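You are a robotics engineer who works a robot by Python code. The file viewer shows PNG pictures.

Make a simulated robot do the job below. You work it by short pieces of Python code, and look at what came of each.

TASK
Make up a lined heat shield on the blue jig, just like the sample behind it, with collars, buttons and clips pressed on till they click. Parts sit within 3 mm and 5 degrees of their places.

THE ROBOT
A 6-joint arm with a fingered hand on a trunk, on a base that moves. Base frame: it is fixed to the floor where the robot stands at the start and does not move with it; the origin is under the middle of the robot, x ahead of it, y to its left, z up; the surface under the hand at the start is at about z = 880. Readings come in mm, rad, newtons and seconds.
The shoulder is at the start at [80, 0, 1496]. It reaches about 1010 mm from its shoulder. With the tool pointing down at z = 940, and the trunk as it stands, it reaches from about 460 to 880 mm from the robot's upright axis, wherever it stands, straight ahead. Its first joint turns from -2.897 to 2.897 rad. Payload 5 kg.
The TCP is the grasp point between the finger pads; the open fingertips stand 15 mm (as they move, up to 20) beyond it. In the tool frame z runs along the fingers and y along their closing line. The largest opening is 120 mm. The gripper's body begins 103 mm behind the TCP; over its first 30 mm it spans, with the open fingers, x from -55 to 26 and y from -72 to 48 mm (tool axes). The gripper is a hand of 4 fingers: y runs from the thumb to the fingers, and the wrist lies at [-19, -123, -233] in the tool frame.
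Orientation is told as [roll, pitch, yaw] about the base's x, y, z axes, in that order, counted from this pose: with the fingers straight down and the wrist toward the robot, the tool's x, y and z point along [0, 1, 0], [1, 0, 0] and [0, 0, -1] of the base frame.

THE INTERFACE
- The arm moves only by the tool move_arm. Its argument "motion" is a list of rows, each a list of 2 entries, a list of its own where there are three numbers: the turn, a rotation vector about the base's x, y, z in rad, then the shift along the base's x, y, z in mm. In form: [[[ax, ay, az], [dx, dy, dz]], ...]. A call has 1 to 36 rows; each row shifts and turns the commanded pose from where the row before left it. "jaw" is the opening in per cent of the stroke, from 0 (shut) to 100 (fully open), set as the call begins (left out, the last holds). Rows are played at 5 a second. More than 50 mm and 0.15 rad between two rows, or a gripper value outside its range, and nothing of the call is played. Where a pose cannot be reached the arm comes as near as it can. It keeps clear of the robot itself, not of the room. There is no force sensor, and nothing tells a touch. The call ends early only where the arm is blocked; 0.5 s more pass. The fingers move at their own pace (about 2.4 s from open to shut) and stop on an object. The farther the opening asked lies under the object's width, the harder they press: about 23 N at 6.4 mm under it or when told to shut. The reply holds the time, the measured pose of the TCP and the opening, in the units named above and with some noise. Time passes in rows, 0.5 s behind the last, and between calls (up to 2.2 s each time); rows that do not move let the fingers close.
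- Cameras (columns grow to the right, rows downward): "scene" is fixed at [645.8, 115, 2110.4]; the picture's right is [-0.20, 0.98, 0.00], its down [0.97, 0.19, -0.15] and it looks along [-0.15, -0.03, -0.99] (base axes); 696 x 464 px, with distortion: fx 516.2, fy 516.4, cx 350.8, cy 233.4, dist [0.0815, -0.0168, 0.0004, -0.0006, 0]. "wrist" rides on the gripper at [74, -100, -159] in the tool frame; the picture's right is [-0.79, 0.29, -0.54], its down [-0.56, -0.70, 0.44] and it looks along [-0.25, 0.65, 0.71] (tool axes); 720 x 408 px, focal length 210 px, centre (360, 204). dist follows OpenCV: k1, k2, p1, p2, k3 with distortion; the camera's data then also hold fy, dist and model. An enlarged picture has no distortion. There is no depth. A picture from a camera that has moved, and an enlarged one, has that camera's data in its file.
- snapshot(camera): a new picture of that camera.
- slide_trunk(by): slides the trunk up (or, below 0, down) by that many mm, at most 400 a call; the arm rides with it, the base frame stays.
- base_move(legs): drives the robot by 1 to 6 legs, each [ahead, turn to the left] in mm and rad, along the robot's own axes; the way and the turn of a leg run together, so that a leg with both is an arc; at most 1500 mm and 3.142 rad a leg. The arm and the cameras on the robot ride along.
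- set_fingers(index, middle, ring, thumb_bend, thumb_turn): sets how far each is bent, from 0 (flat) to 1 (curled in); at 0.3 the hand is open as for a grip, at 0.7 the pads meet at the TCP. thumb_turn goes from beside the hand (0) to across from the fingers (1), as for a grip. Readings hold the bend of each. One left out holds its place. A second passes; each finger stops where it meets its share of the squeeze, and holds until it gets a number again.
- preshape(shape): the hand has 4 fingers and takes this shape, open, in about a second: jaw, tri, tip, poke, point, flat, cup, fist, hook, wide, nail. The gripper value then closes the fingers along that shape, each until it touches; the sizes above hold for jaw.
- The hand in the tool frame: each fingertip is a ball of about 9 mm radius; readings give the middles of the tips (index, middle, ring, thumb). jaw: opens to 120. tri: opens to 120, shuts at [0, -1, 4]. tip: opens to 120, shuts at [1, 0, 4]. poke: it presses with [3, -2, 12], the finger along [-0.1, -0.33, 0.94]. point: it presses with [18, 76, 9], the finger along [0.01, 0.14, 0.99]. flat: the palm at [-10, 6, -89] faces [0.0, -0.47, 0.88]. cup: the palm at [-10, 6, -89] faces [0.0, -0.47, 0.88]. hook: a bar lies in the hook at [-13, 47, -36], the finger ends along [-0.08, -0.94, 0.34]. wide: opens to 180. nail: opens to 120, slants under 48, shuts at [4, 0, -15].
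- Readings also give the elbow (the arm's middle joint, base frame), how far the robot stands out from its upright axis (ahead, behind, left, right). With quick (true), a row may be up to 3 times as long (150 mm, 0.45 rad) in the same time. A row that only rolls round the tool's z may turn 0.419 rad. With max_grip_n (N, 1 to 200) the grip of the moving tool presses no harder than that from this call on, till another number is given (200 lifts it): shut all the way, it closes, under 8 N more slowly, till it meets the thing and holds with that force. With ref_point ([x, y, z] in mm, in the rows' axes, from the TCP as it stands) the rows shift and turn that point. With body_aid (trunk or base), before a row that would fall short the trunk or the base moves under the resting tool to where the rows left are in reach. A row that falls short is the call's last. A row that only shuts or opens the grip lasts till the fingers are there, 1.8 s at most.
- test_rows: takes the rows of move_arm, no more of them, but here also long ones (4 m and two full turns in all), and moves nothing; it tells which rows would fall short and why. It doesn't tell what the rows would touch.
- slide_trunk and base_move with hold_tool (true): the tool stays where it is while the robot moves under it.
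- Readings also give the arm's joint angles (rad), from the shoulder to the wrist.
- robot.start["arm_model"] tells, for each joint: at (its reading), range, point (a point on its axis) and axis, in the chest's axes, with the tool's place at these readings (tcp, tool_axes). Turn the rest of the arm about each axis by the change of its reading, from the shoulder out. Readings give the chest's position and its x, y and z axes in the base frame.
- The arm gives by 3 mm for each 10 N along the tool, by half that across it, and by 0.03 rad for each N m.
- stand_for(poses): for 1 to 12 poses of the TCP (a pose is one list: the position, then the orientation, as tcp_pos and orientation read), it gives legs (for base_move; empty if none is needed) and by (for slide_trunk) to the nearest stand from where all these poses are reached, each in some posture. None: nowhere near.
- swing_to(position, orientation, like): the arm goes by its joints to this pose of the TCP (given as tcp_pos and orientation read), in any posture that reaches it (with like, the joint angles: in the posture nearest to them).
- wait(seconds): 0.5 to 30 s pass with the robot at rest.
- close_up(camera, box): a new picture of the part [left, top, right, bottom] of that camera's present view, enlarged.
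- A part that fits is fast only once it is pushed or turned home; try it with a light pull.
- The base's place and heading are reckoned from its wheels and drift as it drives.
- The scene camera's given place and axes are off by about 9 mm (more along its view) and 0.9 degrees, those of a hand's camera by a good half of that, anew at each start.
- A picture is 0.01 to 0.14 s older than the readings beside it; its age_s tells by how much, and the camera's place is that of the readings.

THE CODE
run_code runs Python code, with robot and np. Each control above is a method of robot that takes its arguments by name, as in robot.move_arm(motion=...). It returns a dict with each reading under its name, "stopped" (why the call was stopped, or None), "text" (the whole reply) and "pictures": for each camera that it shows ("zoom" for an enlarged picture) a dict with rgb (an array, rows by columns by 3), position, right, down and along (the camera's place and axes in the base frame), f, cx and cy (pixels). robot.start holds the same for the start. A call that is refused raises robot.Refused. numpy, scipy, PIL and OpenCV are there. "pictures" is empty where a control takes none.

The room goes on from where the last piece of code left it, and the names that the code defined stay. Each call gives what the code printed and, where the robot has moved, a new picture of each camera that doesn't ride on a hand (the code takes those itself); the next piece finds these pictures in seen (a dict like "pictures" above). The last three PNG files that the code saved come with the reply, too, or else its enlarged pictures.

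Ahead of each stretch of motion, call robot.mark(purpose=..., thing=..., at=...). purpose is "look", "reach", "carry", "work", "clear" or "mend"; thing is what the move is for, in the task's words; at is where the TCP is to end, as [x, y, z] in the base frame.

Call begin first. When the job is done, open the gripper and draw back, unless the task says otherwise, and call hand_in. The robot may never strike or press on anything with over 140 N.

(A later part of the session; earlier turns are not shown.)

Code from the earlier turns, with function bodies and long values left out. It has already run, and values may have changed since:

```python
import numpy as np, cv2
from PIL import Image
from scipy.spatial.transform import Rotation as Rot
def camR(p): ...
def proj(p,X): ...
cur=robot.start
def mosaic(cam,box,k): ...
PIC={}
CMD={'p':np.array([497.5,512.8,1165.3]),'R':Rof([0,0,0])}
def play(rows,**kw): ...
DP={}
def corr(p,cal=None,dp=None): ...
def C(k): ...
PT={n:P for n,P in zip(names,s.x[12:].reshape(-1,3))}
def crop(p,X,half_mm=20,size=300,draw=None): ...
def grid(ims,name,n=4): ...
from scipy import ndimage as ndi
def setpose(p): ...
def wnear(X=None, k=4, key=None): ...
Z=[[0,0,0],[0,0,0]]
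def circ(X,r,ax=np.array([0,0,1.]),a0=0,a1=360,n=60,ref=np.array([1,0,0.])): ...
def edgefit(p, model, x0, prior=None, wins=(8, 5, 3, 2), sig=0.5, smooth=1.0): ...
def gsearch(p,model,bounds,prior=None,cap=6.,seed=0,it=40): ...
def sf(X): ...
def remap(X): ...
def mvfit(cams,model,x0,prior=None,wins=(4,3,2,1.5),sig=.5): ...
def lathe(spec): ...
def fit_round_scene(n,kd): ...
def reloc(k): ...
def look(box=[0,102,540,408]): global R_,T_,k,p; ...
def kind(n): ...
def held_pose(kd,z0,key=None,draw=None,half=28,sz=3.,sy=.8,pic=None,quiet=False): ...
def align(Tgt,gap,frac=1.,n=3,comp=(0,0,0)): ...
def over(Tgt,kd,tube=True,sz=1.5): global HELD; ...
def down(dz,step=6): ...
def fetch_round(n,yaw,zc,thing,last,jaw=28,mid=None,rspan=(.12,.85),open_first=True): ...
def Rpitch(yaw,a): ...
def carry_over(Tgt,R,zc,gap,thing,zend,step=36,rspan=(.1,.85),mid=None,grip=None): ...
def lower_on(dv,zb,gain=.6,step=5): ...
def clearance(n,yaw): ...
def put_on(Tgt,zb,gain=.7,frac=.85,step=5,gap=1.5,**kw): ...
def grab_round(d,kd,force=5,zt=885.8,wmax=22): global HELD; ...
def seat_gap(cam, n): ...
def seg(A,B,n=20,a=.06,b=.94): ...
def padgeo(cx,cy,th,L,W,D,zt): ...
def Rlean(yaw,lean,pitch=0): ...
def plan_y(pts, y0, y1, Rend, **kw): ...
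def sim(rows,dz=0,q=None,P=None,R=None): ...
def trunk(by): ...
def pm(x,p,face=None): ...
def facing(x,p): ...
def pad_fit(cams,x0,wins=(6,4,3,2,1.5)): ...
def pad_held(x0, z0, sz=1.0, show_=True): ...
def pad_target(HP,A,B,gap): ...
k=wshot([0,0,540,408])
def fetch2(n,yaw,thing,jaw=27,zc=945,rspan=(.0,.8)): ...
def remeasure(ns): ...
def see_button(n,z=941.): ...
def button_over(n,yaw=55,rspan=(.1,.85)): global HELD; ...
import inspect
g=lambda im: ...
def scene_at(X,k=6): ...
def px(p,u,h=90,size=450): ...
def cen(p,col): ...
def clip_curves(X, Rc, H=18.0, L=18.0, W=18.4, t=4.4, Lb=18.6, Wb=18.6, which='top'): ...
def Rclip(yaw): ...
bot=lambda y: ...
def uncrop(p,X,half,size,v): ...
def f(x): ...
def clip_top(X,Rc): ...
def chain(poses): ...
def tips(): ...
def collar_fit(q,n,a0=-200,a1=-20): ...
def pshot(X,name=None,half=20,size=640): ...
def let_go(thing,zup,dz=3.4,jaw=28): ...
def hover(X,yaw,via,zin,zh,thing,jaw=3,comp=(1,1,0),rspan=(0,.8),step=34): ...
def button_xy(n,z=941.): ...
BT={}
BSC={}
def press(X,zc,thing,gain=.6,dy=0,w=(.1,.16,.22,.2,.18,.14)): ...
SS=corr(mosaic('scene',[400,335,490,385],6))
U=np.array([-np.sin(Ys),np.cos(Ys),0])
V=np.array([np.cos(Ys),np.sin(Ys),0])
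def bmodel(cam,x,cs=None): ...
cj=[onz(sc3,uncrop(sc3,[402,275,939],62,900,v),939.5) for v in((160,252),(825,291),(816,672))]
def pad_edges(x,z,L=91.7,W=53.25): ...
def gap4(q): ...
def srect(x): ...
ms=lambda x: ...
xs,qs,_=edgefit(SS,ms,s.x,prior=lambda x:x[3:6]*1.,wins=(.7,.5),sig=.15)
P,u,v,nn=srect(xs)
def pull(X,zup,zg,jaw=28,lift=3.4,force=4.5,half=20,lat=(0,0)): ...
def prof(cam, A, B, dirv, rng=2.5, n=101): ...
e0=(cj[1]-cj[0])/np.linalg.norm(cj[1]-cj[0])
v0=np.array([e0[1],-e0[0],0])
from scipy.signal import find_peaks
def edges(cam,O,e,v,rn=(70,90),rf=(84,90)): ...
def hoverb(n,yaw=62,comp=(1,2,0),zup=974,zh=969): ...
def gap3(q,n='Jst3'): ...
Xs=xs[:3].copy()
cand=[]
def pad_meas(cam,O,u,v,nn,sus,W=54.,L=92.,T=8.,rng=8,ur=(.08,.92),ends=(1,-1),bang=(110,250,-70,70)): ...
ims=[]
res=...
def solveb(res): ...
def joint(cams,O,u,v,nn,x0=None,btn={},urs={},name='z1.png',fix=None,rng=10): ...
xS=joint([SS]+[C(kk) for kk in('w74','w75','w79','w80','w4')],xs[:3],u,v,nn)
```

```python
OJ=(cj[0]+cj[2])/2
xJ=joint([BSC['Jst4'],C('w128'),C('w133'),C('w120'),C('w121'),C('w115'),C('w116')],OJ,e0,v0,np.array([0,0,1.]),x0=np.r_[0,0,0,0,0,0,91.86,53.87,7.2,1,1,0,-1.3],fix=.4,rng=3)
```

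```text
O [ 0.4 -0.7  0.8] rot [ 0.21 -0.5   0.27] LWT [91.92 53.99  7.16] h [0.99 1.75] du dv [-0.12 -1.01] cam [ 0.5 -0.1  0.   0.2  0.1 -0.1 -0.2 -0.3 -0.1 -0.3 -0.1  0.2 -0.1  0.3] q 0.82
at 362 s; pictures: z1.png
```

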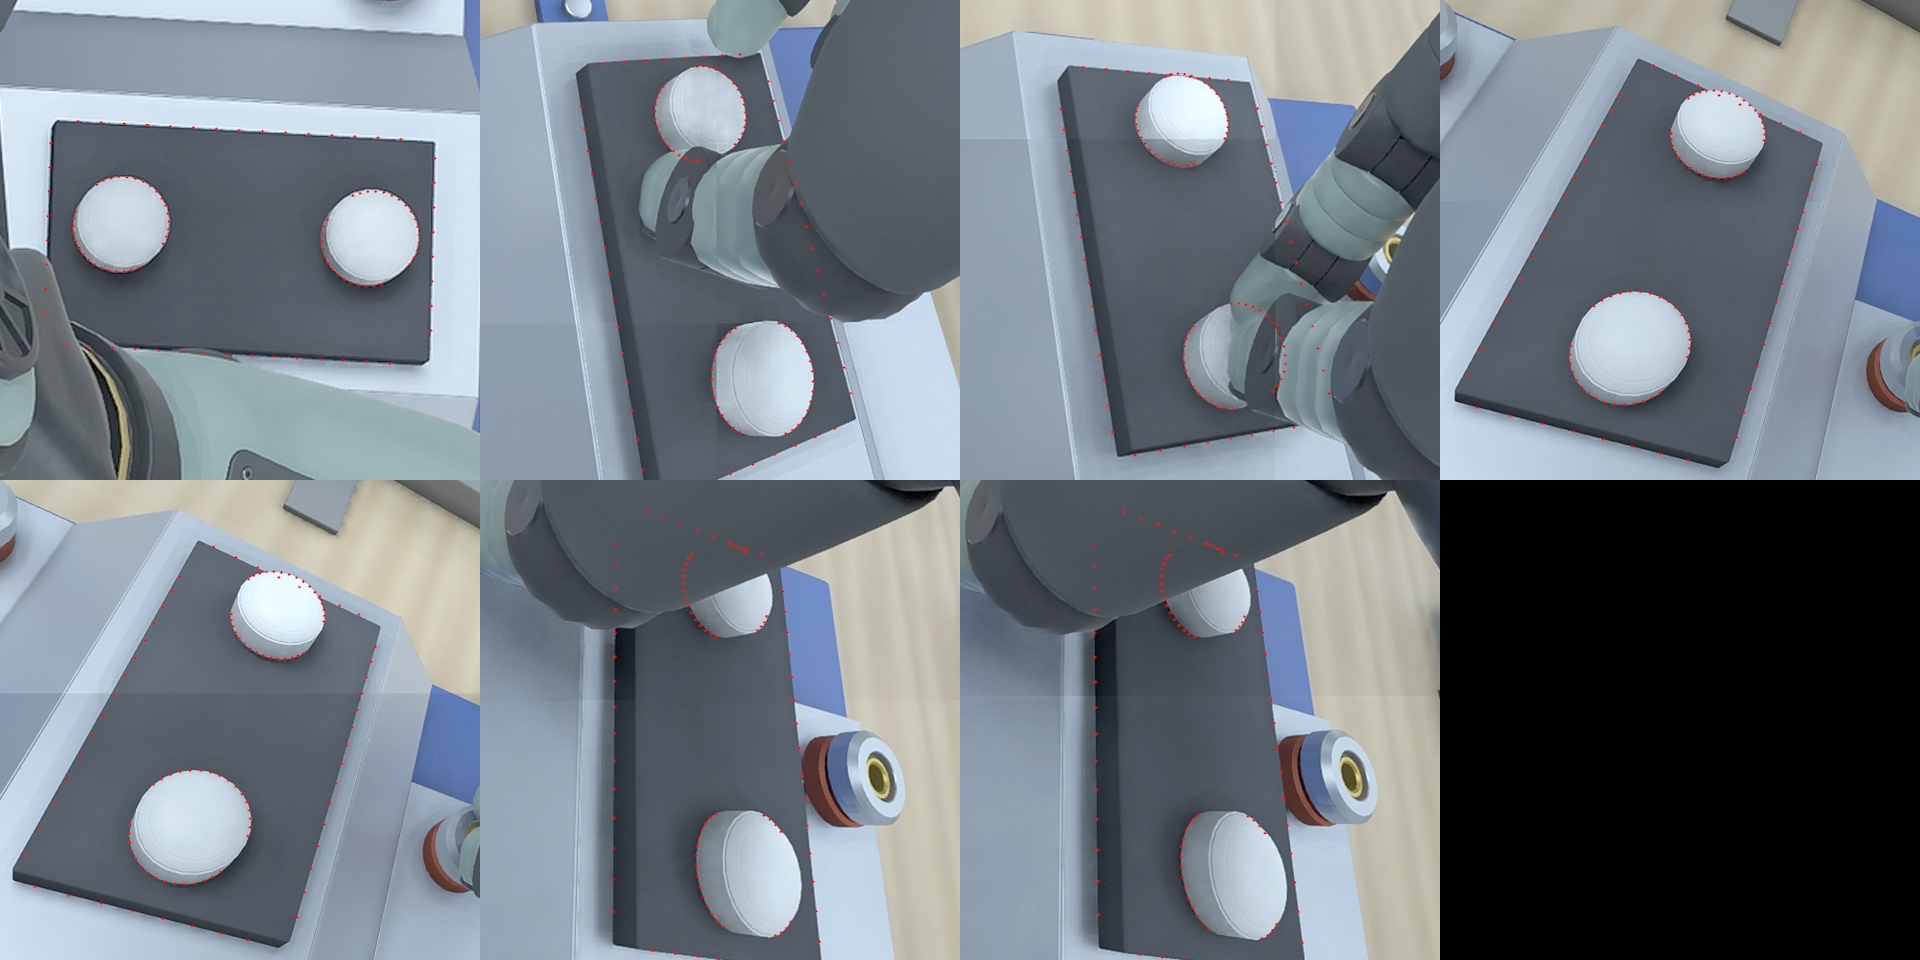

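```python
ims=[]
for kk,n in(('w99','TA'),('w102','TA'),('w109','TA'),('w110','TA'),('w111','TA'),('w90','TB'),('w110','TB'),('w115','TB'),('w125','TB'),('w133','TB'),('w115','TD'),('w94','TC')):
    ims.append(g(crop(C(kk),PT[n]-[0,0,8],20,320)))
grid(ims,'z1.png',6)
SN=scene_at(BT['Jst4']);q4=wnear(key=k,X=BT['Jst4'],k=6);q3n=wnear(key=k,X=BT['Jst3'],k=6);q2=wnear(key=k,X=BT['Jst2'],k=6)
g2=lambda im:(np.clip((im/255.-.08)/.3,0,1)**.8*255).astype(np.uint8)
grid([g(crop(SN,BT['Jst4'],24,480)),g(crop(q4,BT['Jst4'],24,480)),g(crop(q3n,BT['Jst3'],24,480)),g(crop(q2,BT['Jst2'],24,480)),g2(crop(SN,BT['Jst4'],24,480)),g2(crop(q4,BT['Jst4'],24,480)),g2(crop(q3n,BT['Jst3'],24,480)),g2(crop(q2,BT['Jst2'],24,480))],'z2.png',4)
```

```text
at 362 s; pictures: z1.png, z2.png
```

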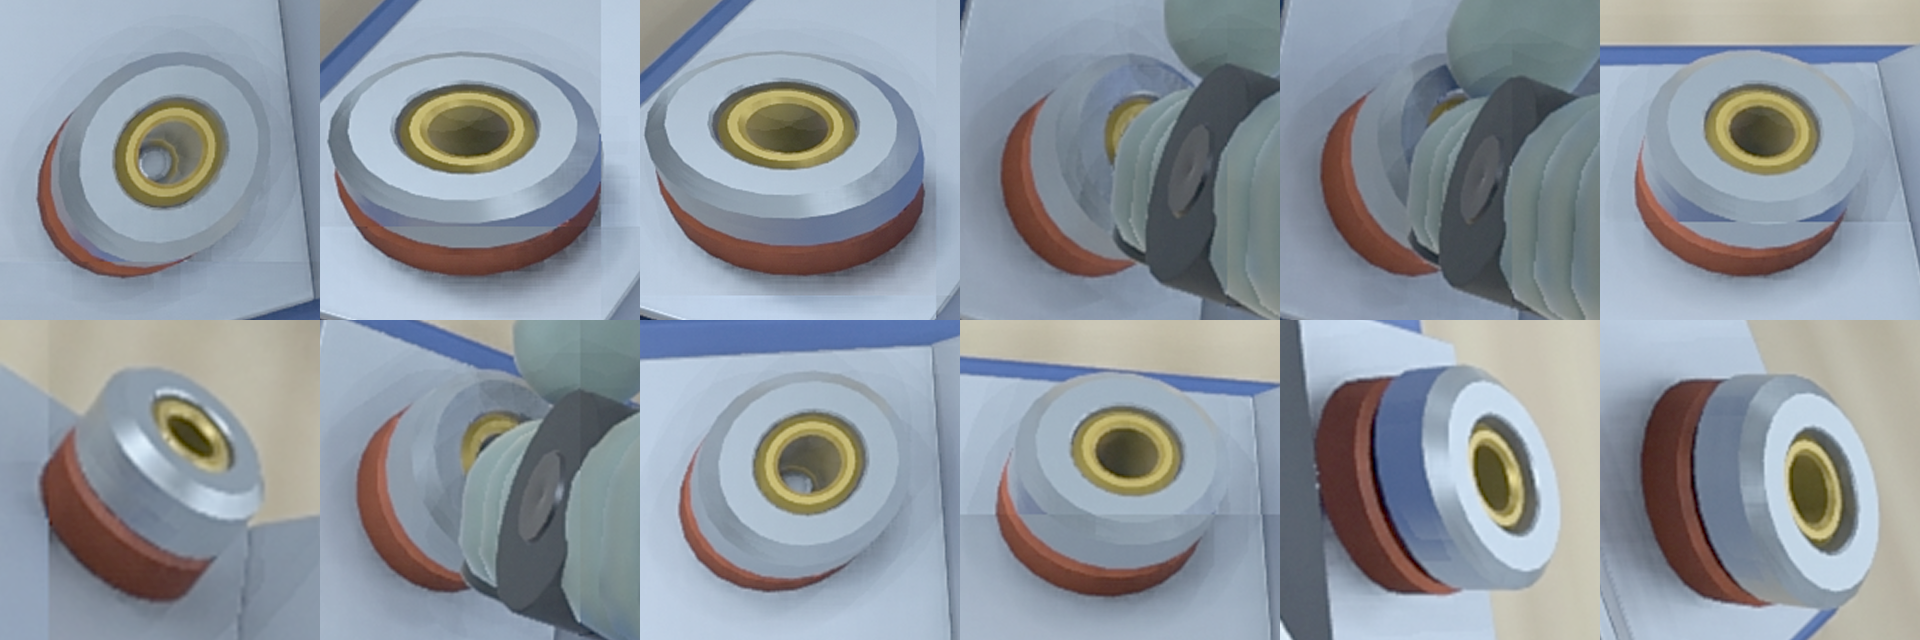

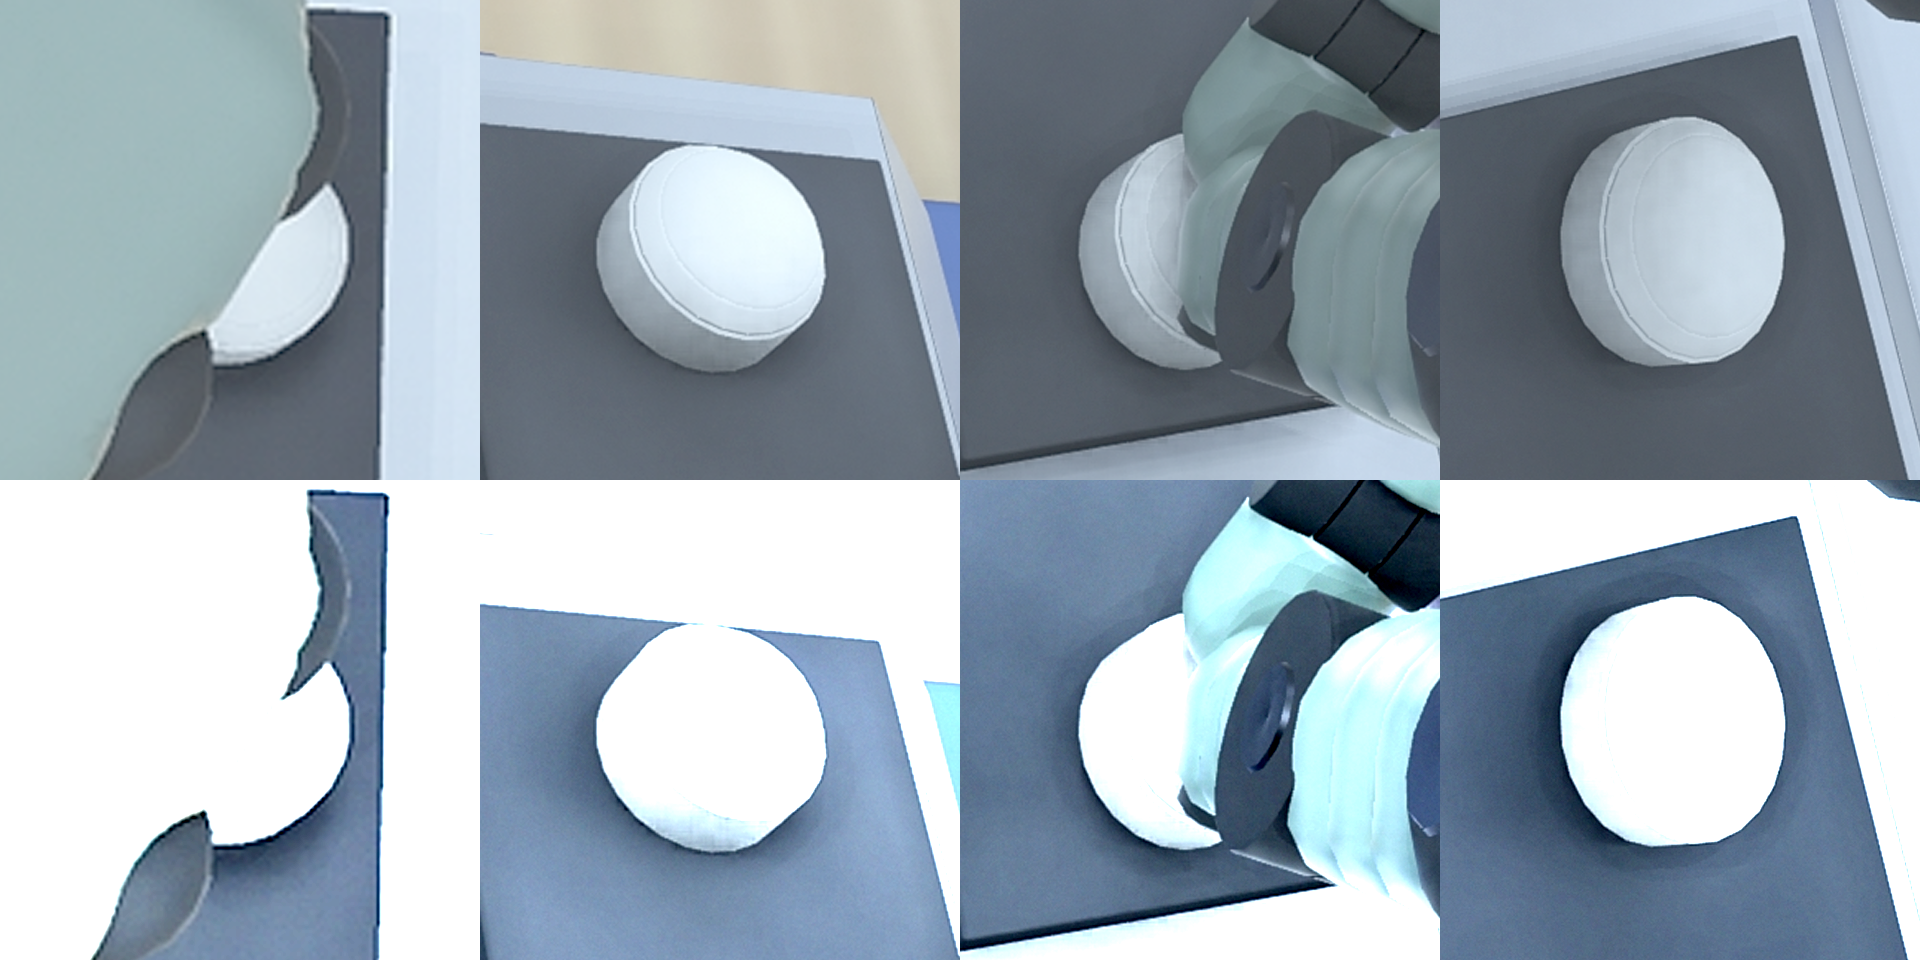

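```python
def rel(cam,sb,x=xJ,rng=2.5,urs=(.06,.94),bang=None):
    # pad offset in this view, then the button's apparent (u,v) at pad-top level
    Q=OJ+x[:3];Rr=Rot.from_rotvec([0,0,x[5]/100]).as_matrix();u_,v_,n_=Rr@e0,Rr@v0,np.array([0,0,1.]);L,W,T=91.9,53.9,7.2;ray=cam['position']-Q
    def m(y):
        q_=Q+u_*y[0]+v_*y[1];c=[]
        for s_ in(1,-1):
            dz=-T*(s_*(ray@v_)>W/2);c.append(seg(q_-u_*L/2+v_*s_*W/2+n_*dz,q_+u_*L/2+v_*s_*W/2+n_*dz,30,*((.55,.97) if sb>0 else (.03,.45))))
        dz=-T*(sb*(ray@u_)>L/2);c.append(seg(q_+u_*sb*L/2-v_*W/2+n_*dz,q_+u_*sb*L/2+v_*W/2+n_*dz,24,.04,.96))
        return c
    kw=dict(wins=(3,2,1.5)) if cam['position'][2]<1500 else dict(wins=(.7,.5),sig=.15)
    y,_=gsearch(cam,m,[(-rng,rng)]*2,it=12,cap=15);y,qp,_=edgefit(cam,m,y,**kw);B0=Q+u_*(y[0]+sb*30)+v_*y[1];ref=cam['position']-B0
    mb=lambda z:[circ(B0+u_*z[0]+v_*z[1]+n_*.45,10.93,n_,-75,75,40,ref)]
    z,_=gsearch(cam,mb,[(-3,3),(-3,3)],it=12,cap=15);z,qb,_=edgefit(cam,mb,z,**kw)
    return np.r_[z,-(ref@u_)/ref[2],-(ref@v_)/ref[2],qp,qb]
RB={}
for sb in(1,-1):
    print('button',4 if sb>0 else 3)
    for nm,cam in [('scene',BSC['Jst4' if sb>0 else 'Jst3'])]+[(kk,C(kk)) for kk in('w94','w96','w99','w101','w102','w106','w115','w116','w120','w121','w123','w125','w126','w127','w128','w131','w132','w133')]:
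        try:
            r=rel(cam,sb);RB[sb,nm]=r;print(' ',nm,r.round(2))
        except Exception as e:print(nm,'x')
```

```text
button 4
  scene [ 1.16 -2.89  0.2  -0.18  1.    0.9 ]
  w94 [ 0.51 -0.25  0.82  0.72  0.92  1.  ]
  w96 [ 0.38 -0.3   0.74  0.67  0.95  1.  ]
  w99 [ 1.57 -0.32  1.5   0.7   0.9   1.  ]
  w101 [ 1.6  -0.27  1.59  0.73  0.96  1.  ]
  w102 [ 2.22 -1.2   1.88  0.06  0.98  1.  ]
  w106 [ 2.34 -1.23  1.96  0.07  0.96  1.  ]
  w115 [3.25 0.27 0.43 1.05 0.54 0.45]
  w116 [1.66 0.21 0.46 1.13 0.46 0.5 ]
  w120 [ 0.45 -1.2   0.7   0.07  0.94  1.  ]
  w121 [ 0.61 -1.19  0.73  0.07  0.9   1.  ]
  w123 [ 0.54 -1.18  0.79  0.07  0.92  1.  ]
  w125 [-0.2  -0.36  0.22  0.63  0.75  0.95]
  w126 [-0.34 -0.68  0.22  0.65  0.75  0.95]
  w127 [-0.34 -0.68  0.21  0.65  0.79  0.98]
  w128 [-0.24 -0.42  0.22  0.67  0.89  0.75]
  w131 [-0.4  -0.63  0.22  0.65  0.73  0.78]
  w132 [-0.29 -0.65  0.52  0.62  0.98  1.  ]
  w133 [-0.17 -0.64  0.54  0.64  0.98  1.  ]
button 3
  scene [ 1.05 -2.56  0.14 -0.18  0.79  1.  ]
  w94 [ 0.6  -0.01  0.46  0.72  1.    1.  ]
  w96 [ 0.47 -0.07  0.37  0.67  1.    1.  ]
  w99 [ 1.77 -0.05  1.14  0.7   1.    1.  ]
  w101 [ 1.88 -0.02  1.2   0.73  1.    1.  ]
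  w102 [ 2.36 -0.96  1.52  0.06  0.94  1.  ]
  w106 [ 2.52 -0.93  1.58  0.07  0.93  1.  ]
  w115 [0.1  0.59 0.08 1.05 0.96 1.  ]
  w116 [0.1  0.76 0.07 1.13 0.92 1.  ]
  w120 [ 0.27 -0.98  0.33  0.07  1.    1.  ]
  w121 [ 0.31 -0.95  0.33  0.07  1.    1.  ]
  w123 [ 0.34 -0.97  0.37  0.07  1.    1.  ]
  w125 [-0.22 -0.15 -0.1   0.63  1.    1.  ]
  w126 [-0.22 -0.12 -0.12  0.65  1.    1.  ]

Python died in this piece (out of memory, or a crash in a library). The names are as they were before it; the robot is as its last call left it.
at 362 s; pictures: none, as the robot has not moved
```

```python
import gc,resource
keep={'s0','w74','w79','w94','w99','w102','w120','w125','w126','w128','w131','w132','w133'}
for kk in list(PIC):
    if kk not in keep and isinstance(PIC[kk],dict) and 'rgb' in PIC[kk]: PIC[kk]['rgb']=None
gc.collect();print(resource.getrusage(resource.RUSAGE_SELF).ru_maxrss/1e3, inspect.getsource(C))
def rel(cam,sb,x=xJ,rng=2.5,bang=(-75,75),O=None,hl=91.9/2,hs=30,ur=None):
    Q=OJ+x[:3] if O is None else O;Rr=Rot.from_rotvec([0,0,x[5]/100]).as_matrix();u_,v_,n_=Rr@e0,Rr@v0,np.array([0,0,1.]);L,W,T=2*hl,53.9,7.2;ray=cam['position']-Q
    def m(y):
        q_=Q+u_*y[0]+v_*y[1];c=[]
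        for s_ in(1,-1):
            dz=-T*(s_*(ray@v_)>W/2);c.append(seg(q_-u_*L/2+v_*s_*W/2+n_*dz,q_+u_*L/2+v_*s_*W/2+n_*dz,30,*(ur or ((.55,.97) if sb>0 else (.03,.45)))))
        dz=-T*(sb*(ray@u_)>L/2);c.append(seg(q_+u_*sb*L/2-v_*W/2+n_*dz,q_+u_*sb*L/2+v_*W/2+n_*dz,24,.04,.96))
        return c
    kw=dict(wins=(3,2,1.5)) if cam['position'][2]<1500 else dict(wins=(.7,.5),sig=.15)
    y,_=gsearch(cam,m,[(-rng,rng)]*2,it=12,cap=15);y,qp,_=edgefit(cam,m,y,**kw);B0=Q+u_*(y[0]+sb*hs)+v_*y[1];ref=cam['position']-B0
    mb=lambda z:[circ(B0+u_*z[0]+v_*z[1]+n_*.45,10.93,n_,bang[0],bang[1],40,ref)]
    z,_=gsearch(cam,mb,[(-3,3),(-3,3)],it=12,cap=15);z,qb,_=edgefit(cam,mb,z,**kw)
    return np.r_[z,-(ref@u_)/ref[2],-(ref@v_)/ref[2],qp,qb]
for kk in('w128','w131','w132','w133'):print(kk,rel(C(kk),-1,bang=(-75,40)).round(2))
```

```text
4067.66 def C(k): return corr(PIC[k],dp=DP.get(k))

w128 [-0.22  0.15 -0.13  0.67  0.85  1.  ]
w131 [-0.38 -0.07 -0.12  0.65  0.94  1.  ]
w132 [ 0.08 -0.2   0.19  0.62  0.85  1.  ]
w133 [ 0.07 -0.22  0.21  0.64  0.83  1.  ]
at 362 s; pictures: none, as the robot has not moved
```

```python
a,b=tips();print('index',a-BT['Jst3'],'thumb',b-BT['Jst3'])
R=CMD['R'];P=BT['Jst3']-R@[3.2,4.2,0]+[1.2,1.5,0]
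robot.mark(purpose='mend',thing='button',at=[P[0],P[1],962.])
d=P-CMD['p'];play([[[0,0,0],[0,0,7]],[[0,0,0],[0,0,7]],[[0,0,0],[d[0]*.5,d[1]*.5,2.5]],[[0,0,0],[d[0]*.5,d[1]*.5,0]]])
print(cur['fingertips'][0],cur['fingertips'][3]);q,im0=pshot(BT['Jst3'],half=28)
a,b=tips();print('index',R_.T@(a-BT['Jst3']),'thumb',R_.T@(b-BT['Jst3']));print(rel(C(k),-1,bang=(-75,40)).round(2))
grid([im0],'z1.png',1)
```

```text
index [ 1.98  7.57 12.16] thumb [-0.21 -6.23 15.28]
t 362.9 tcp [406.3, 243.6, 969.5] ori [0.002, 0.004, 1.082] err [-1.47 -2.82  0.5 ] [-3.  4. -0.] w 0.0 stop None
[4.8, 5.3, 5.3] [-0.9, -7.1, 3.2]
reloc w134 ['Jk1', 'Jk2'] [ 0.23  1.38 -0.83  0.6   0.57 -3.49] 1.3
true [406.62 244.69 968.64] over-travel [-1.2 -1.7 -0.4] tips mid [-1.26 -5.32 16.4 ] sep 13.8
index [  1.49   0.85 -15.34] thumb [ -4.21 -11.55 -17.44]
[ 0.17 -0.17  0.23  0.63  0.77  1.  ]
at 363 s; pictures: scene, z1.png
```

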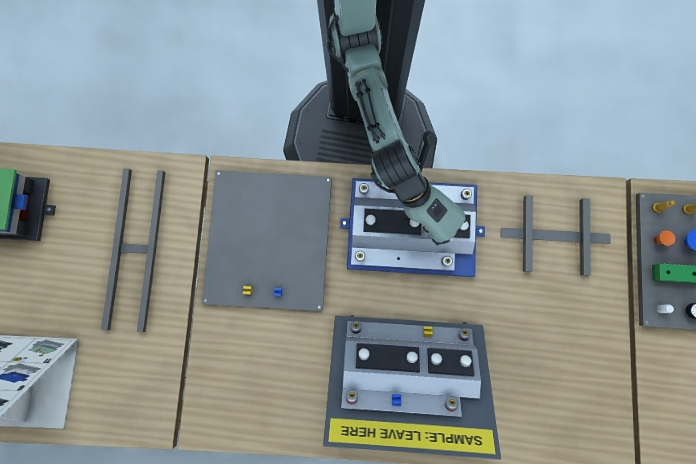

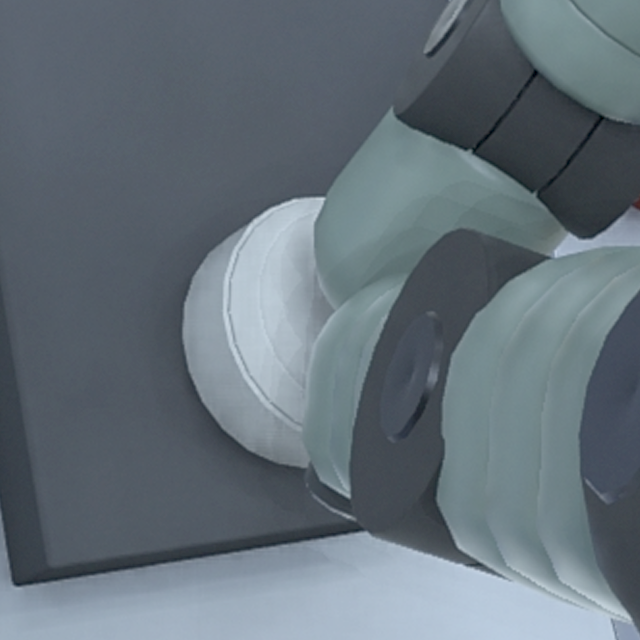

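```python
c=CMD['p'];robot.mark(purpose='work',thing='button',at=[c[0],c[1],962.])
e=R_@[-.8,-.3,0];h=CMD['p'][2]-953.5
play([[[0,0,0],(e*l+[0,0,-h*w_]).tolist()] for l,w_ in zip((.7,.3,0,0,0,0),(.1,.16,.22,.2,.18,.14))])
print(cur['fingertips'][0],cur['fingertips'][3]);q,im1=pshot(BT['Jst3'],half=28)
a,b=tips();print('index',R_.T@(a-BT['Jst3']),'thumb',R_.T@(b-BT['Jst3']));print(rel(C(k),-1,bang=(-75,40)).round(2))
grid([im0,im1],'z1.png',2)
```

```text
t 364.6 tcp [408.6, 247.6, 967.9] ori [0.0, -0.019, 1.081] err [ 0.26  1.82 14.4 ] [17. -9. -1.] w 0.0 stop None
[3.2, 3.1, 4.7] [-1.4, -7.3, 2.7]
reloc w135 ['Jk1', 'Jk2'] [-0.35 -1.33 -0.9  -0.25  1.19 -2.75] 1.1
true [408.22 245.92 966.85] over-travel [-0.1  0.1 13.3] tips mid [ 0.75 -5.57 15.11] sep 11.5
index [ -0.98   0.92 -14.19] thumb [ -5.58  -9.48 -16.19]
[ 0.17 -0.15  0.25  0.65  0.77  1.  ]
at 365 s; pictures: scene, z1.png
```

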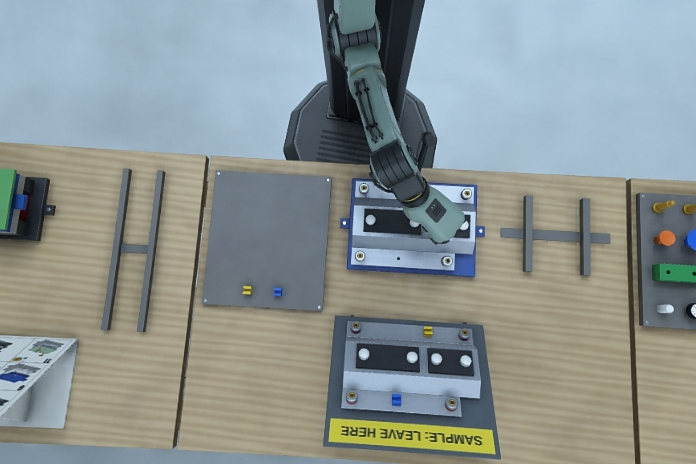

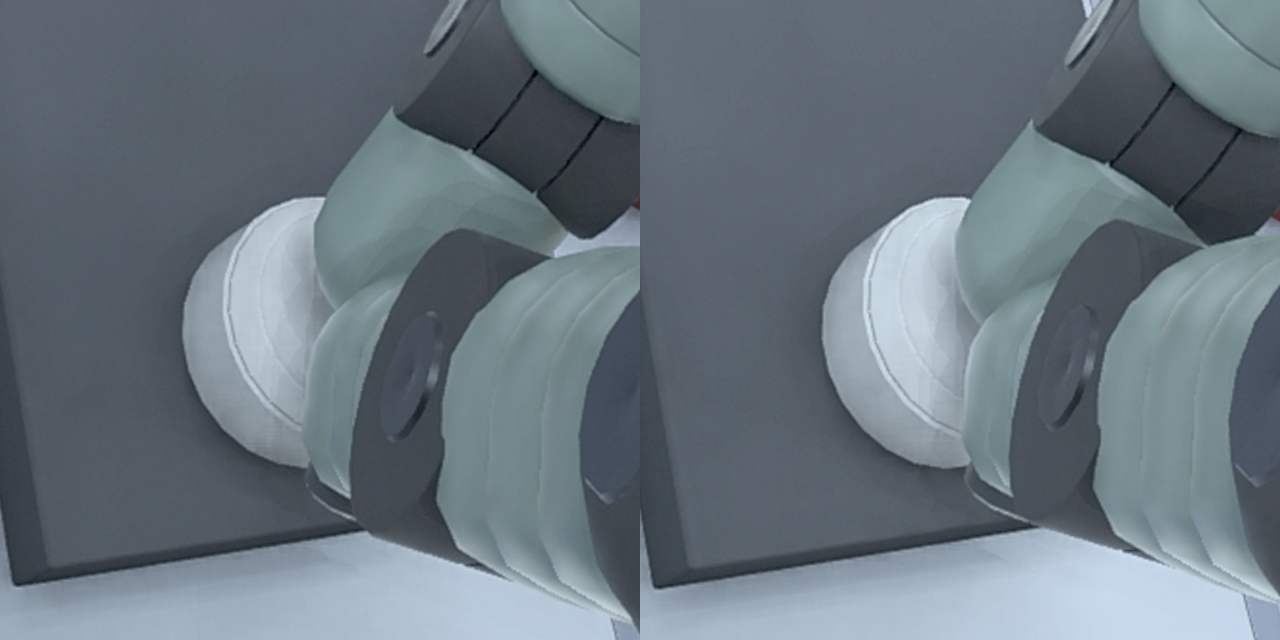

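```python
R=CMD['R'];P=BT['Jst3']-R@[1.2,-.3,0]+[1.0,1.3,0]
robot.mark(purpose='mend',thing='button',at=[P[0],P[1],960.])
d=P-CMD['p'];play([[[0,0,0],[0,0,7]],[[0,0,0],[0,0,7]],[[0,0,0],[0,0,3]]])
play([[[0,0,0],[d[0]*.5,d[1]*.5,0]]]*2+[Z],jaw=3)
print(cur['fingertips'][0],cur['fingertips'][3]);q,im0=pshot(BT['Jst3'],half=28)
a,b=tips();print('index',R_.T@(a-BT['Jst3']),'thumb',R_.T@(b-BT['Jst3']));print(rel(C(k),-1,bang=(-75,40)).round(2))
grid([im0],'z1.png',1)
def tidy(keepn=4):
    ks=[kk for kk in PIC if kk[0]=='w' and kk not in keep][:-keepn]
    for kk in ks:PIC[kk]['rgb']=None
tidy()
```

```text
t 365.6 tcp [406.3, 243.7, 970.7] ori [0.001, 0.004, 1.081] err [-2.04 -2.08  0.2 ] [-3.  3. -1.] w 0.0 stop None
t 366.5 tcp [406.0, 249.3, 970.5] ori [0.001, 0.004, 1.081] err [-1.92 -1.83  0.  ] [-3.  3. -1.] w 4.2 stop None
[1.7, 10.8, 5.4] [-0.1, -11.7, 4.5]
reloc w136 ['Jk1', 'Jk2'] [-0.21  0.62 -0.18  0.27  0.59 -2.56] 1.1
true [405.83 249.68 970.27] over-travel [-2.1 -1.5 -0.2] tips mid [-0.82 -0.48 17.32] sep 22.6
index [  1.43  10.37 -16.87] thumb [ -0.37 -12.13 -17.77]
[ 0.11 -0.2   0.2   0.62  0.77  1.  ]
at 367 s; pictures: scene, z1.png
```

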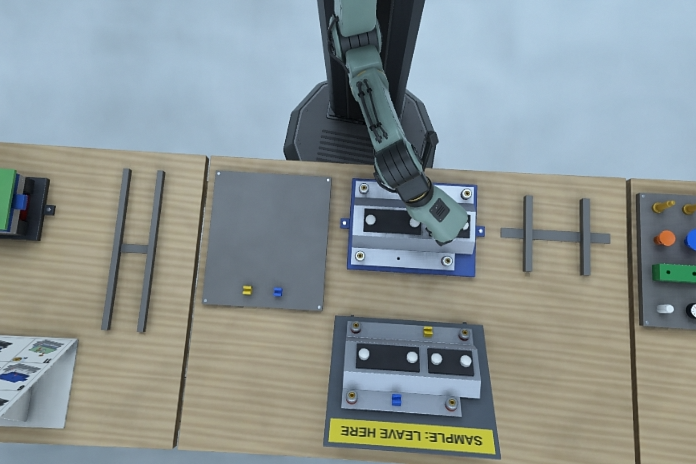

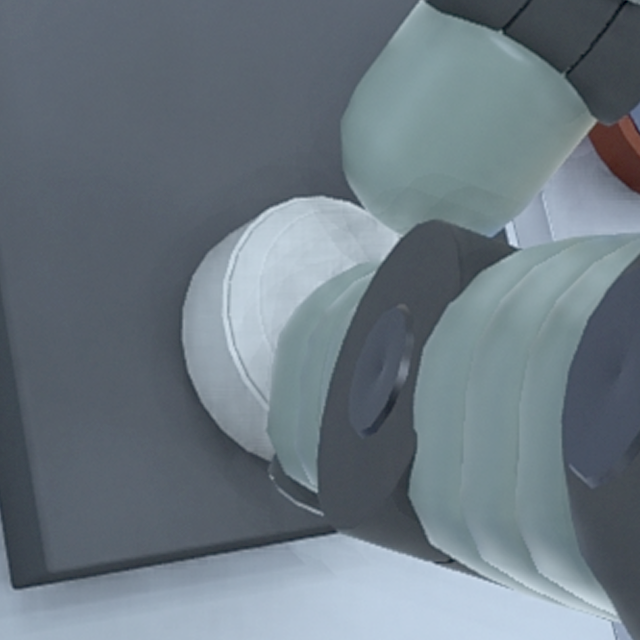

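```python
q,im1=press(BT['Jst3'],951,'button',gain=.9,dy=.2,w=(.14,.2,.22,.18,.15,.11))
a,b=tips();print('index',R_.T@(a-BT['Jst3']),'thumb',R_.T@(b-BT['Jst3']));print(rel(C(k),-1,bang=(-75,40)).round(2))
grid([im0,g(crop(q,BT['Jst3'],28,640))],'z1.png',2)
```

```text
t 368.2 tcp [408.4, 250.5, 962.9] ori [-0.002, -0.005, 1.081] err [-0.35 -1.23 11.9 ] [ 3. -4. -1.] w 4.6 stop None
[2.8, 9.8, 5.3] [-0.1, -11.7, 4.5]
reloc w137 ['Jk1', 'Jk2'] [-0.33  0.02 -0.7   0.56  1.8  -2.99] 1.3
true [407.95 250.27 962.03] over-travel [-0.8 -1.5 11. ] tips mid [ 0.6  -0.04  9.12] sep 21.7
index [ 0.9  11.05 -8.72] thumb [ -2.   -10.45  -9.52]
[ 0.14 -0.13  0.22  0.65  0.73  0.95]
at 368 s; pictures: scene, z1.png
```

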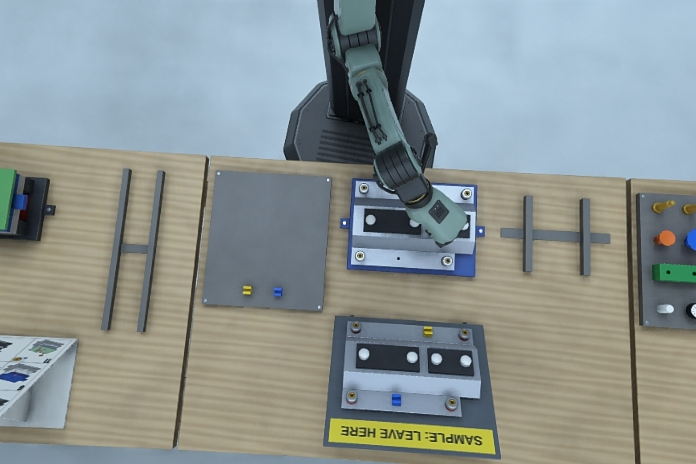

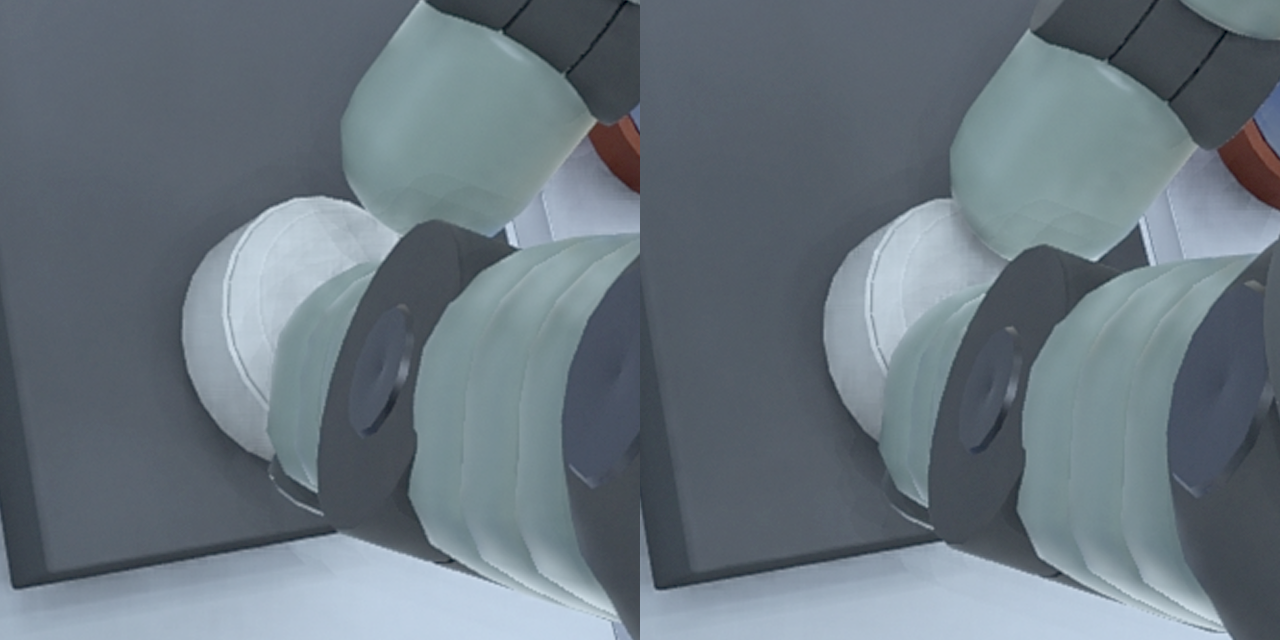

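```python
def tilt(cam,X,rngs=((-75,35),(-100,10))):
    ref=cam['position']-X
    def m(x):
        ax=np.array([x[2]/100,x[3]/100,1]);ax/=np.linalg.norm(ax);B=X+[x[0],x[1],0]
        return [circ(B+ax*.45,10.93,ax,*rngs[0],40,ref),circ(B+ax*8.13,10.84,ax,*rngs[1],40,ref)]
    x,_=gsearch(cam,m,[(-2,2),(-2,2),(-12,12),(-12,12)],it=25);x,ql,_=edgefit(cam,m,x,wins=(1.5,1.2));return x,ql,g(crop(cam,X+[0,0,5],16,400,[(np.vstack(m(x))[::3],(255,0,0))]))
ims=[]
for kk in('w131','w132','w133','w134','w135','w136','w137'):
    if PIC[kk]['rgb'] is None:continue
    x,ql,im=tilt(C(kk),np.r_[BT['Jst3'][:2],941.5]);print(kk,x.round(2),ql);ims.append(im)
grid(ims,'z1.png',4)
```

```text
w131 [ 0.94 -0.52 -2.92  0.76] 0.9375
w132 [ 0.73 -0.24 -3.38  0.11] 1.0
w133 [ 0.67 -0.21 -3.98 -0.87] 1.0
w134 [ 0.72 -0.18 -3.37 -0.05] 1.0
w135 [ 0.69 -0.19 -3.34  0.36] 1.0
w136 [ 0.67 -0.18 -3.48 -0.18] 1.0
w137 [ 0.78 -0.13 -3.2  -1.2 ] 0.975
at 368 s; pictures: z1.png
```

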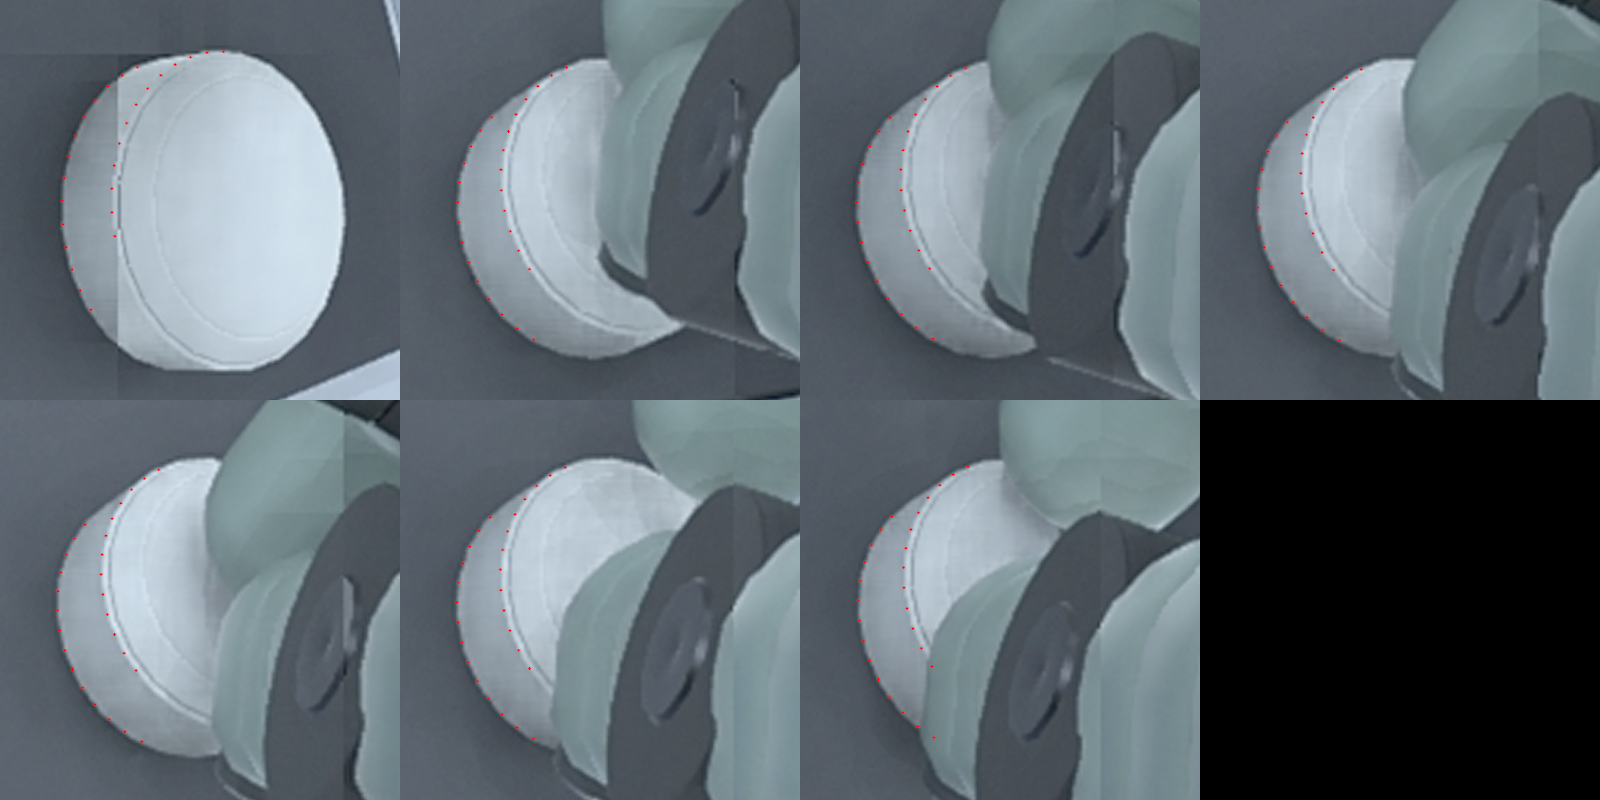

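```python
NOW=corr(setpose(mosaic('wrist',[290,170,410,370],6)),dp=DP.get(k))
Image.fromarray(g(NOW['rgb'])).save('z1.png')
Image.fromarray(g(crop(C('w79'),xs[:3]+xS[:3],75,1000))).save('z2.png')
```

```text
at 368 s; pictures: z1.png, z2.png
```

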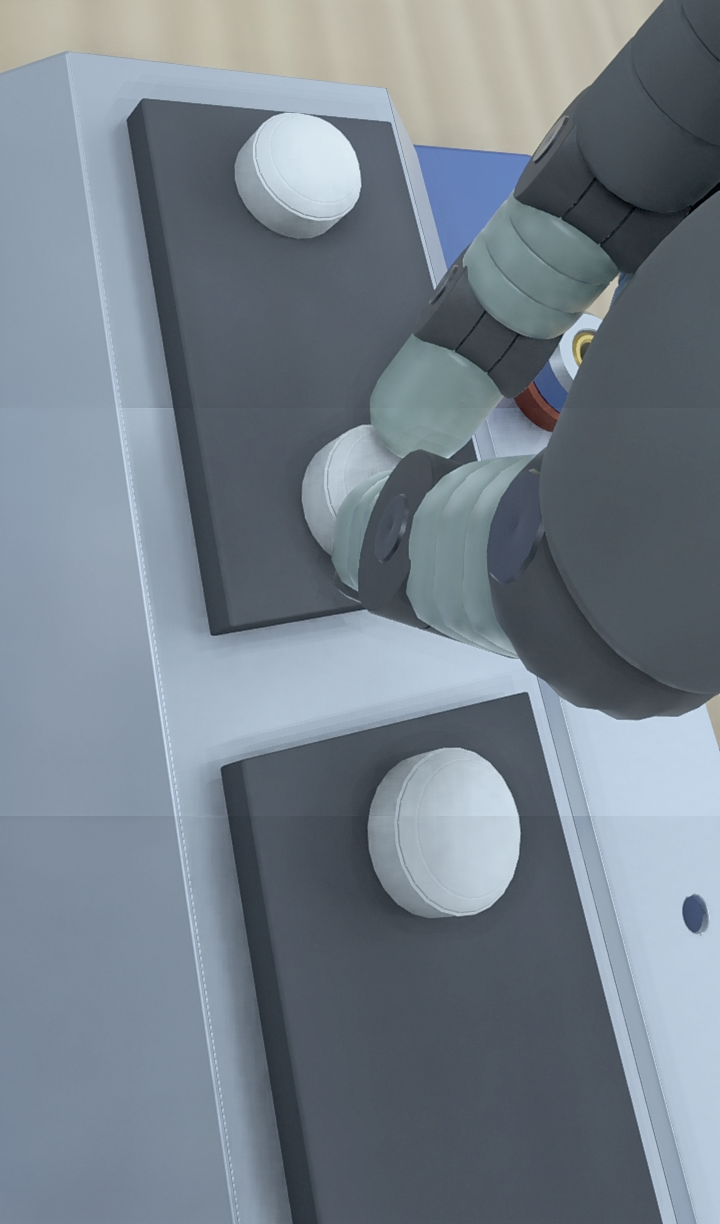

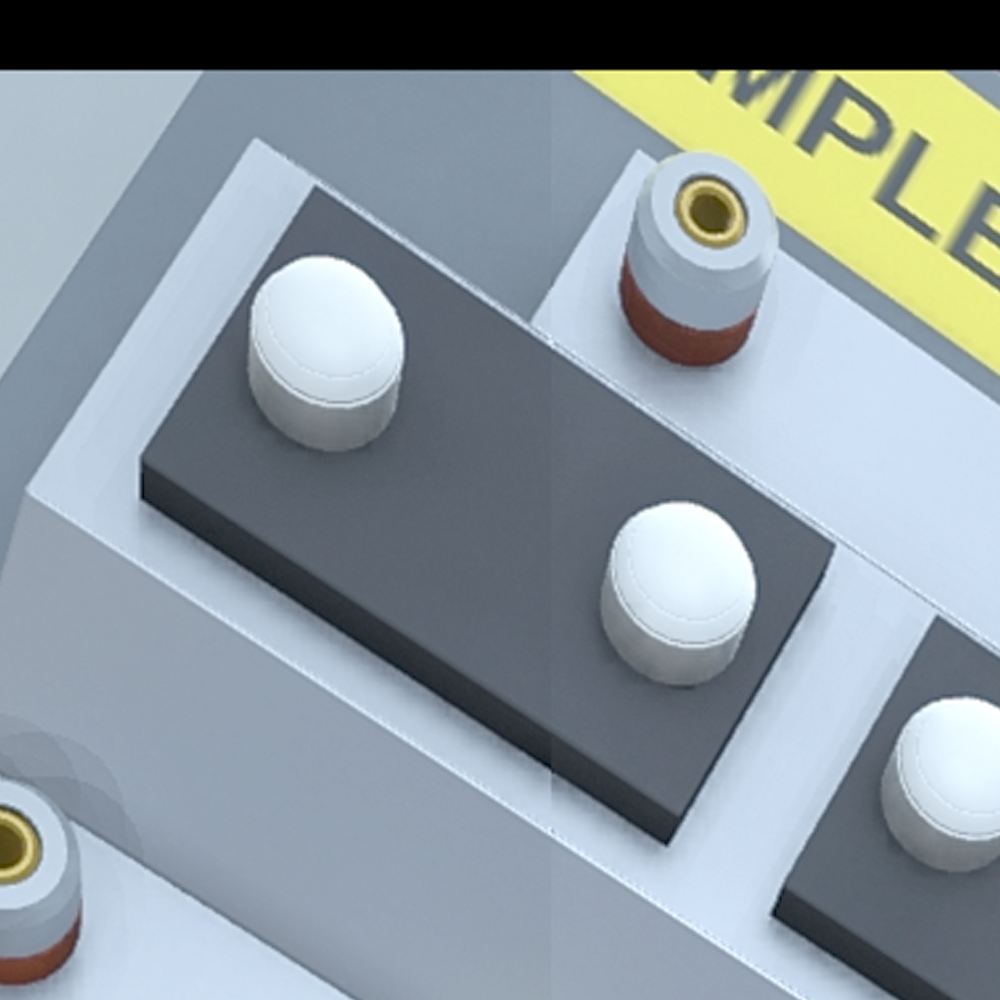

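```python
def hat_meas(cam,O,u_,v_,n_,us,near,far,bang={}):
    # O on the hat top under the middle of the short pad
    def line(vv,u0,u1):
        t,b=prof(cam,O+u_*u0+v_*vv,O+u_*u1+v_*vv,v_,3.5,141);gd=ndi.gaussian_filter1d(b,2,order=1)/.05
        pk,_=find_peaks(np.abs(gd),height=6);return [(float(round(vv+t[i],2)),int(gd[i])) for i in pk]
    for a in near:print(' near',a,line(-35,*a))
    for a in far:print(' far',a,line(35,*a))
    for uu in us:
        B0=O+u_*uu+n_*8;ref=cam['position']-B0;ba=bang.get(uu,(-75,75))
        mb=lambda z:[circ(B0+u_*z[0]+v_*z[1]+n_*.45,10.93,n_,ba[0],ba[1],40,ref)]
        z,_=gsearch(cam,mb,[(-4,4),(-4,4)],it=14,cap=15);z,qb,_=edgefit(cam,mb,z,wins=(3,2,1.5))
        print(' button',uu,z.round(2),'slopes',np.round([-(ref@u_)/(ref@n_),-(ref@v_)/(ref@n_)],2),qb)
Rr=Rot.from_rotvec(xS[3:6]/100).as_matrix();us_,vs_,ns_=Rr@u,Rr@v,Rr@nn
print('sample');hat_meas(C('w79'),xs[:3]+xS[:3]+us_*xS[19]+vs_*xS[20]-ns_*7.6,us_,vs_,ns_,(30,-30,-80),[(25,40),(-35,-20),(-85,-70)],[(48,58),(-60,-50)])
O3=np.r_[BT['Jst3'][:2],931.55]+U*30
print('jig');hat_meas(NOW,O3,U,V,np.array([0,0,1.]),(30,-30,-80),[(25,40),(-35,-20),(-85,-70),(-130,-115)],[(50,58),(-85,-70),(-130,-115)],{-30:(-80,10)})
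```

```text
sample
 near (25, 40) [(-36.4, -15), (-35.65, 165), (-35.0, -65), (-31.7, -8)]
 near (-35, -20) [(-36.55, -19), (-35.8, 201), (-35.2, -74), (-34.35, -8), (-31.7, -10)]
 near (-85, -70) [(-36.7, -21), (-35.9, 211), (-35.3, -90), (-34.75, 6), (-31.7, -10)]
 far (48, 58) [(34.3, 42), (35.05, -120), (36.15, 7)]
 far (-60, -50) [(33.85, 11), (34.55, -113), (35.2, 136), (35.8, -46)]
 button 30 [-0.08 -0.07] slopes [0.37 0.87] 1.0
 button -30 [-0.02 -0.19] slopes [0.18 0.87] 1.0
 button -80 [ 0.07 -0.32] slopes [0.02 0.87] 1.0
jig
 near (25, 40) [(-34.7, 119), (-34.35, -14), (-34.05, -25), (-33.7, -47), (-33.05, -8)]
 near (-35, -20) [(-35.25, -9), (-34.8, 229), (-34.5, -117), (-34.1, 8), (-33.8, -114), (-33.2, -26)]
 near (-85, -70) [(-35.3, -10), (-34.9, 252), (-34.6, -157), (-34.2, 88), (-33.9, -101), (-33.35, -7), (-32.05, -8), (-31.7, -9)]
 near (-130, -115) [(-38.35, 6), (-37.3, 7), (-36.25, 7), (-35.0, 40), (-34.65, -20), (-34.2, 29), (-33.95, -13), (-33.05, 8)]
 far (50, 58) [(32.2, 9), (35.4, 47), (35.9, 16), (36.3, -151), (36.65, 117), (37.1, -18), (37.75, -9), (38.2, -9)]
 far (-85, -70) [(32.85, -19), (33.3, 346), (33.75, -26), (34.7, 13), (35.55, 14), (35.95, -223), (36.3, 121), (36.65, -10)]
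 far (-130, -115) [(32.8, -17), (33.25, 340), (33.65, -24), (34.5, 19), (35.45, 15), (35.85, -226), (36.15, 123), (36.5, -11)]
 button 30 [0.02 1.26] slopes [0.55 0.64] 1.0
 button -30 [0.06 1.75] slopes [0.22 0.64] 1.0
 button -80 [-1.08  1.41] slopes [-0.06  0.64] 1.0
at 368 s; pictures: none, as the robot has not moved
```

```python
play([[[0,0,0],[0,0,-2.5]]]*2);print(cur['fingertips'][0],cur['fingertips'][3])
q,im1=pshot(BT['Jst3'],half=28)
a,b=tips();print('index',R_.T@(a-BT['Jst3']),'thumb',R_.T@(b-BT['Jst3']));print(rel(C(k),-1,bang=(-75,20)).round(2))
grid([im0,im1],'z1.png',2);tidy()
```

```text
t 369.1 tcp [409.0, 250.8, 962.0] ori [-0.004, -0.006, 1.082] err [ 0.25 -0.93 16.  ] [ 3. -6. -0.] w 7.2 stop None
[3.8, 9.9, 3.6] [0.3, -12.1, 2.9]
reloc w138 ['Jk1', 'Jk2'] [-0.93  0.09 -0.8   0.4   1.93 -4.39] 1.5
true [408.01 250.45 961.  ] over-travel [-0.7 -1.3 15. ] tips mid [-0.02  0.34  9.74] sep 22.3
index [ 1.91 11.34 -9.39] thumb [ -1.59 -10.66 -10.09]
[ 0.16 -0.11  0.22  0.66  0.68  1.  ]
at 369 s; pictures: scene, z1.png
```

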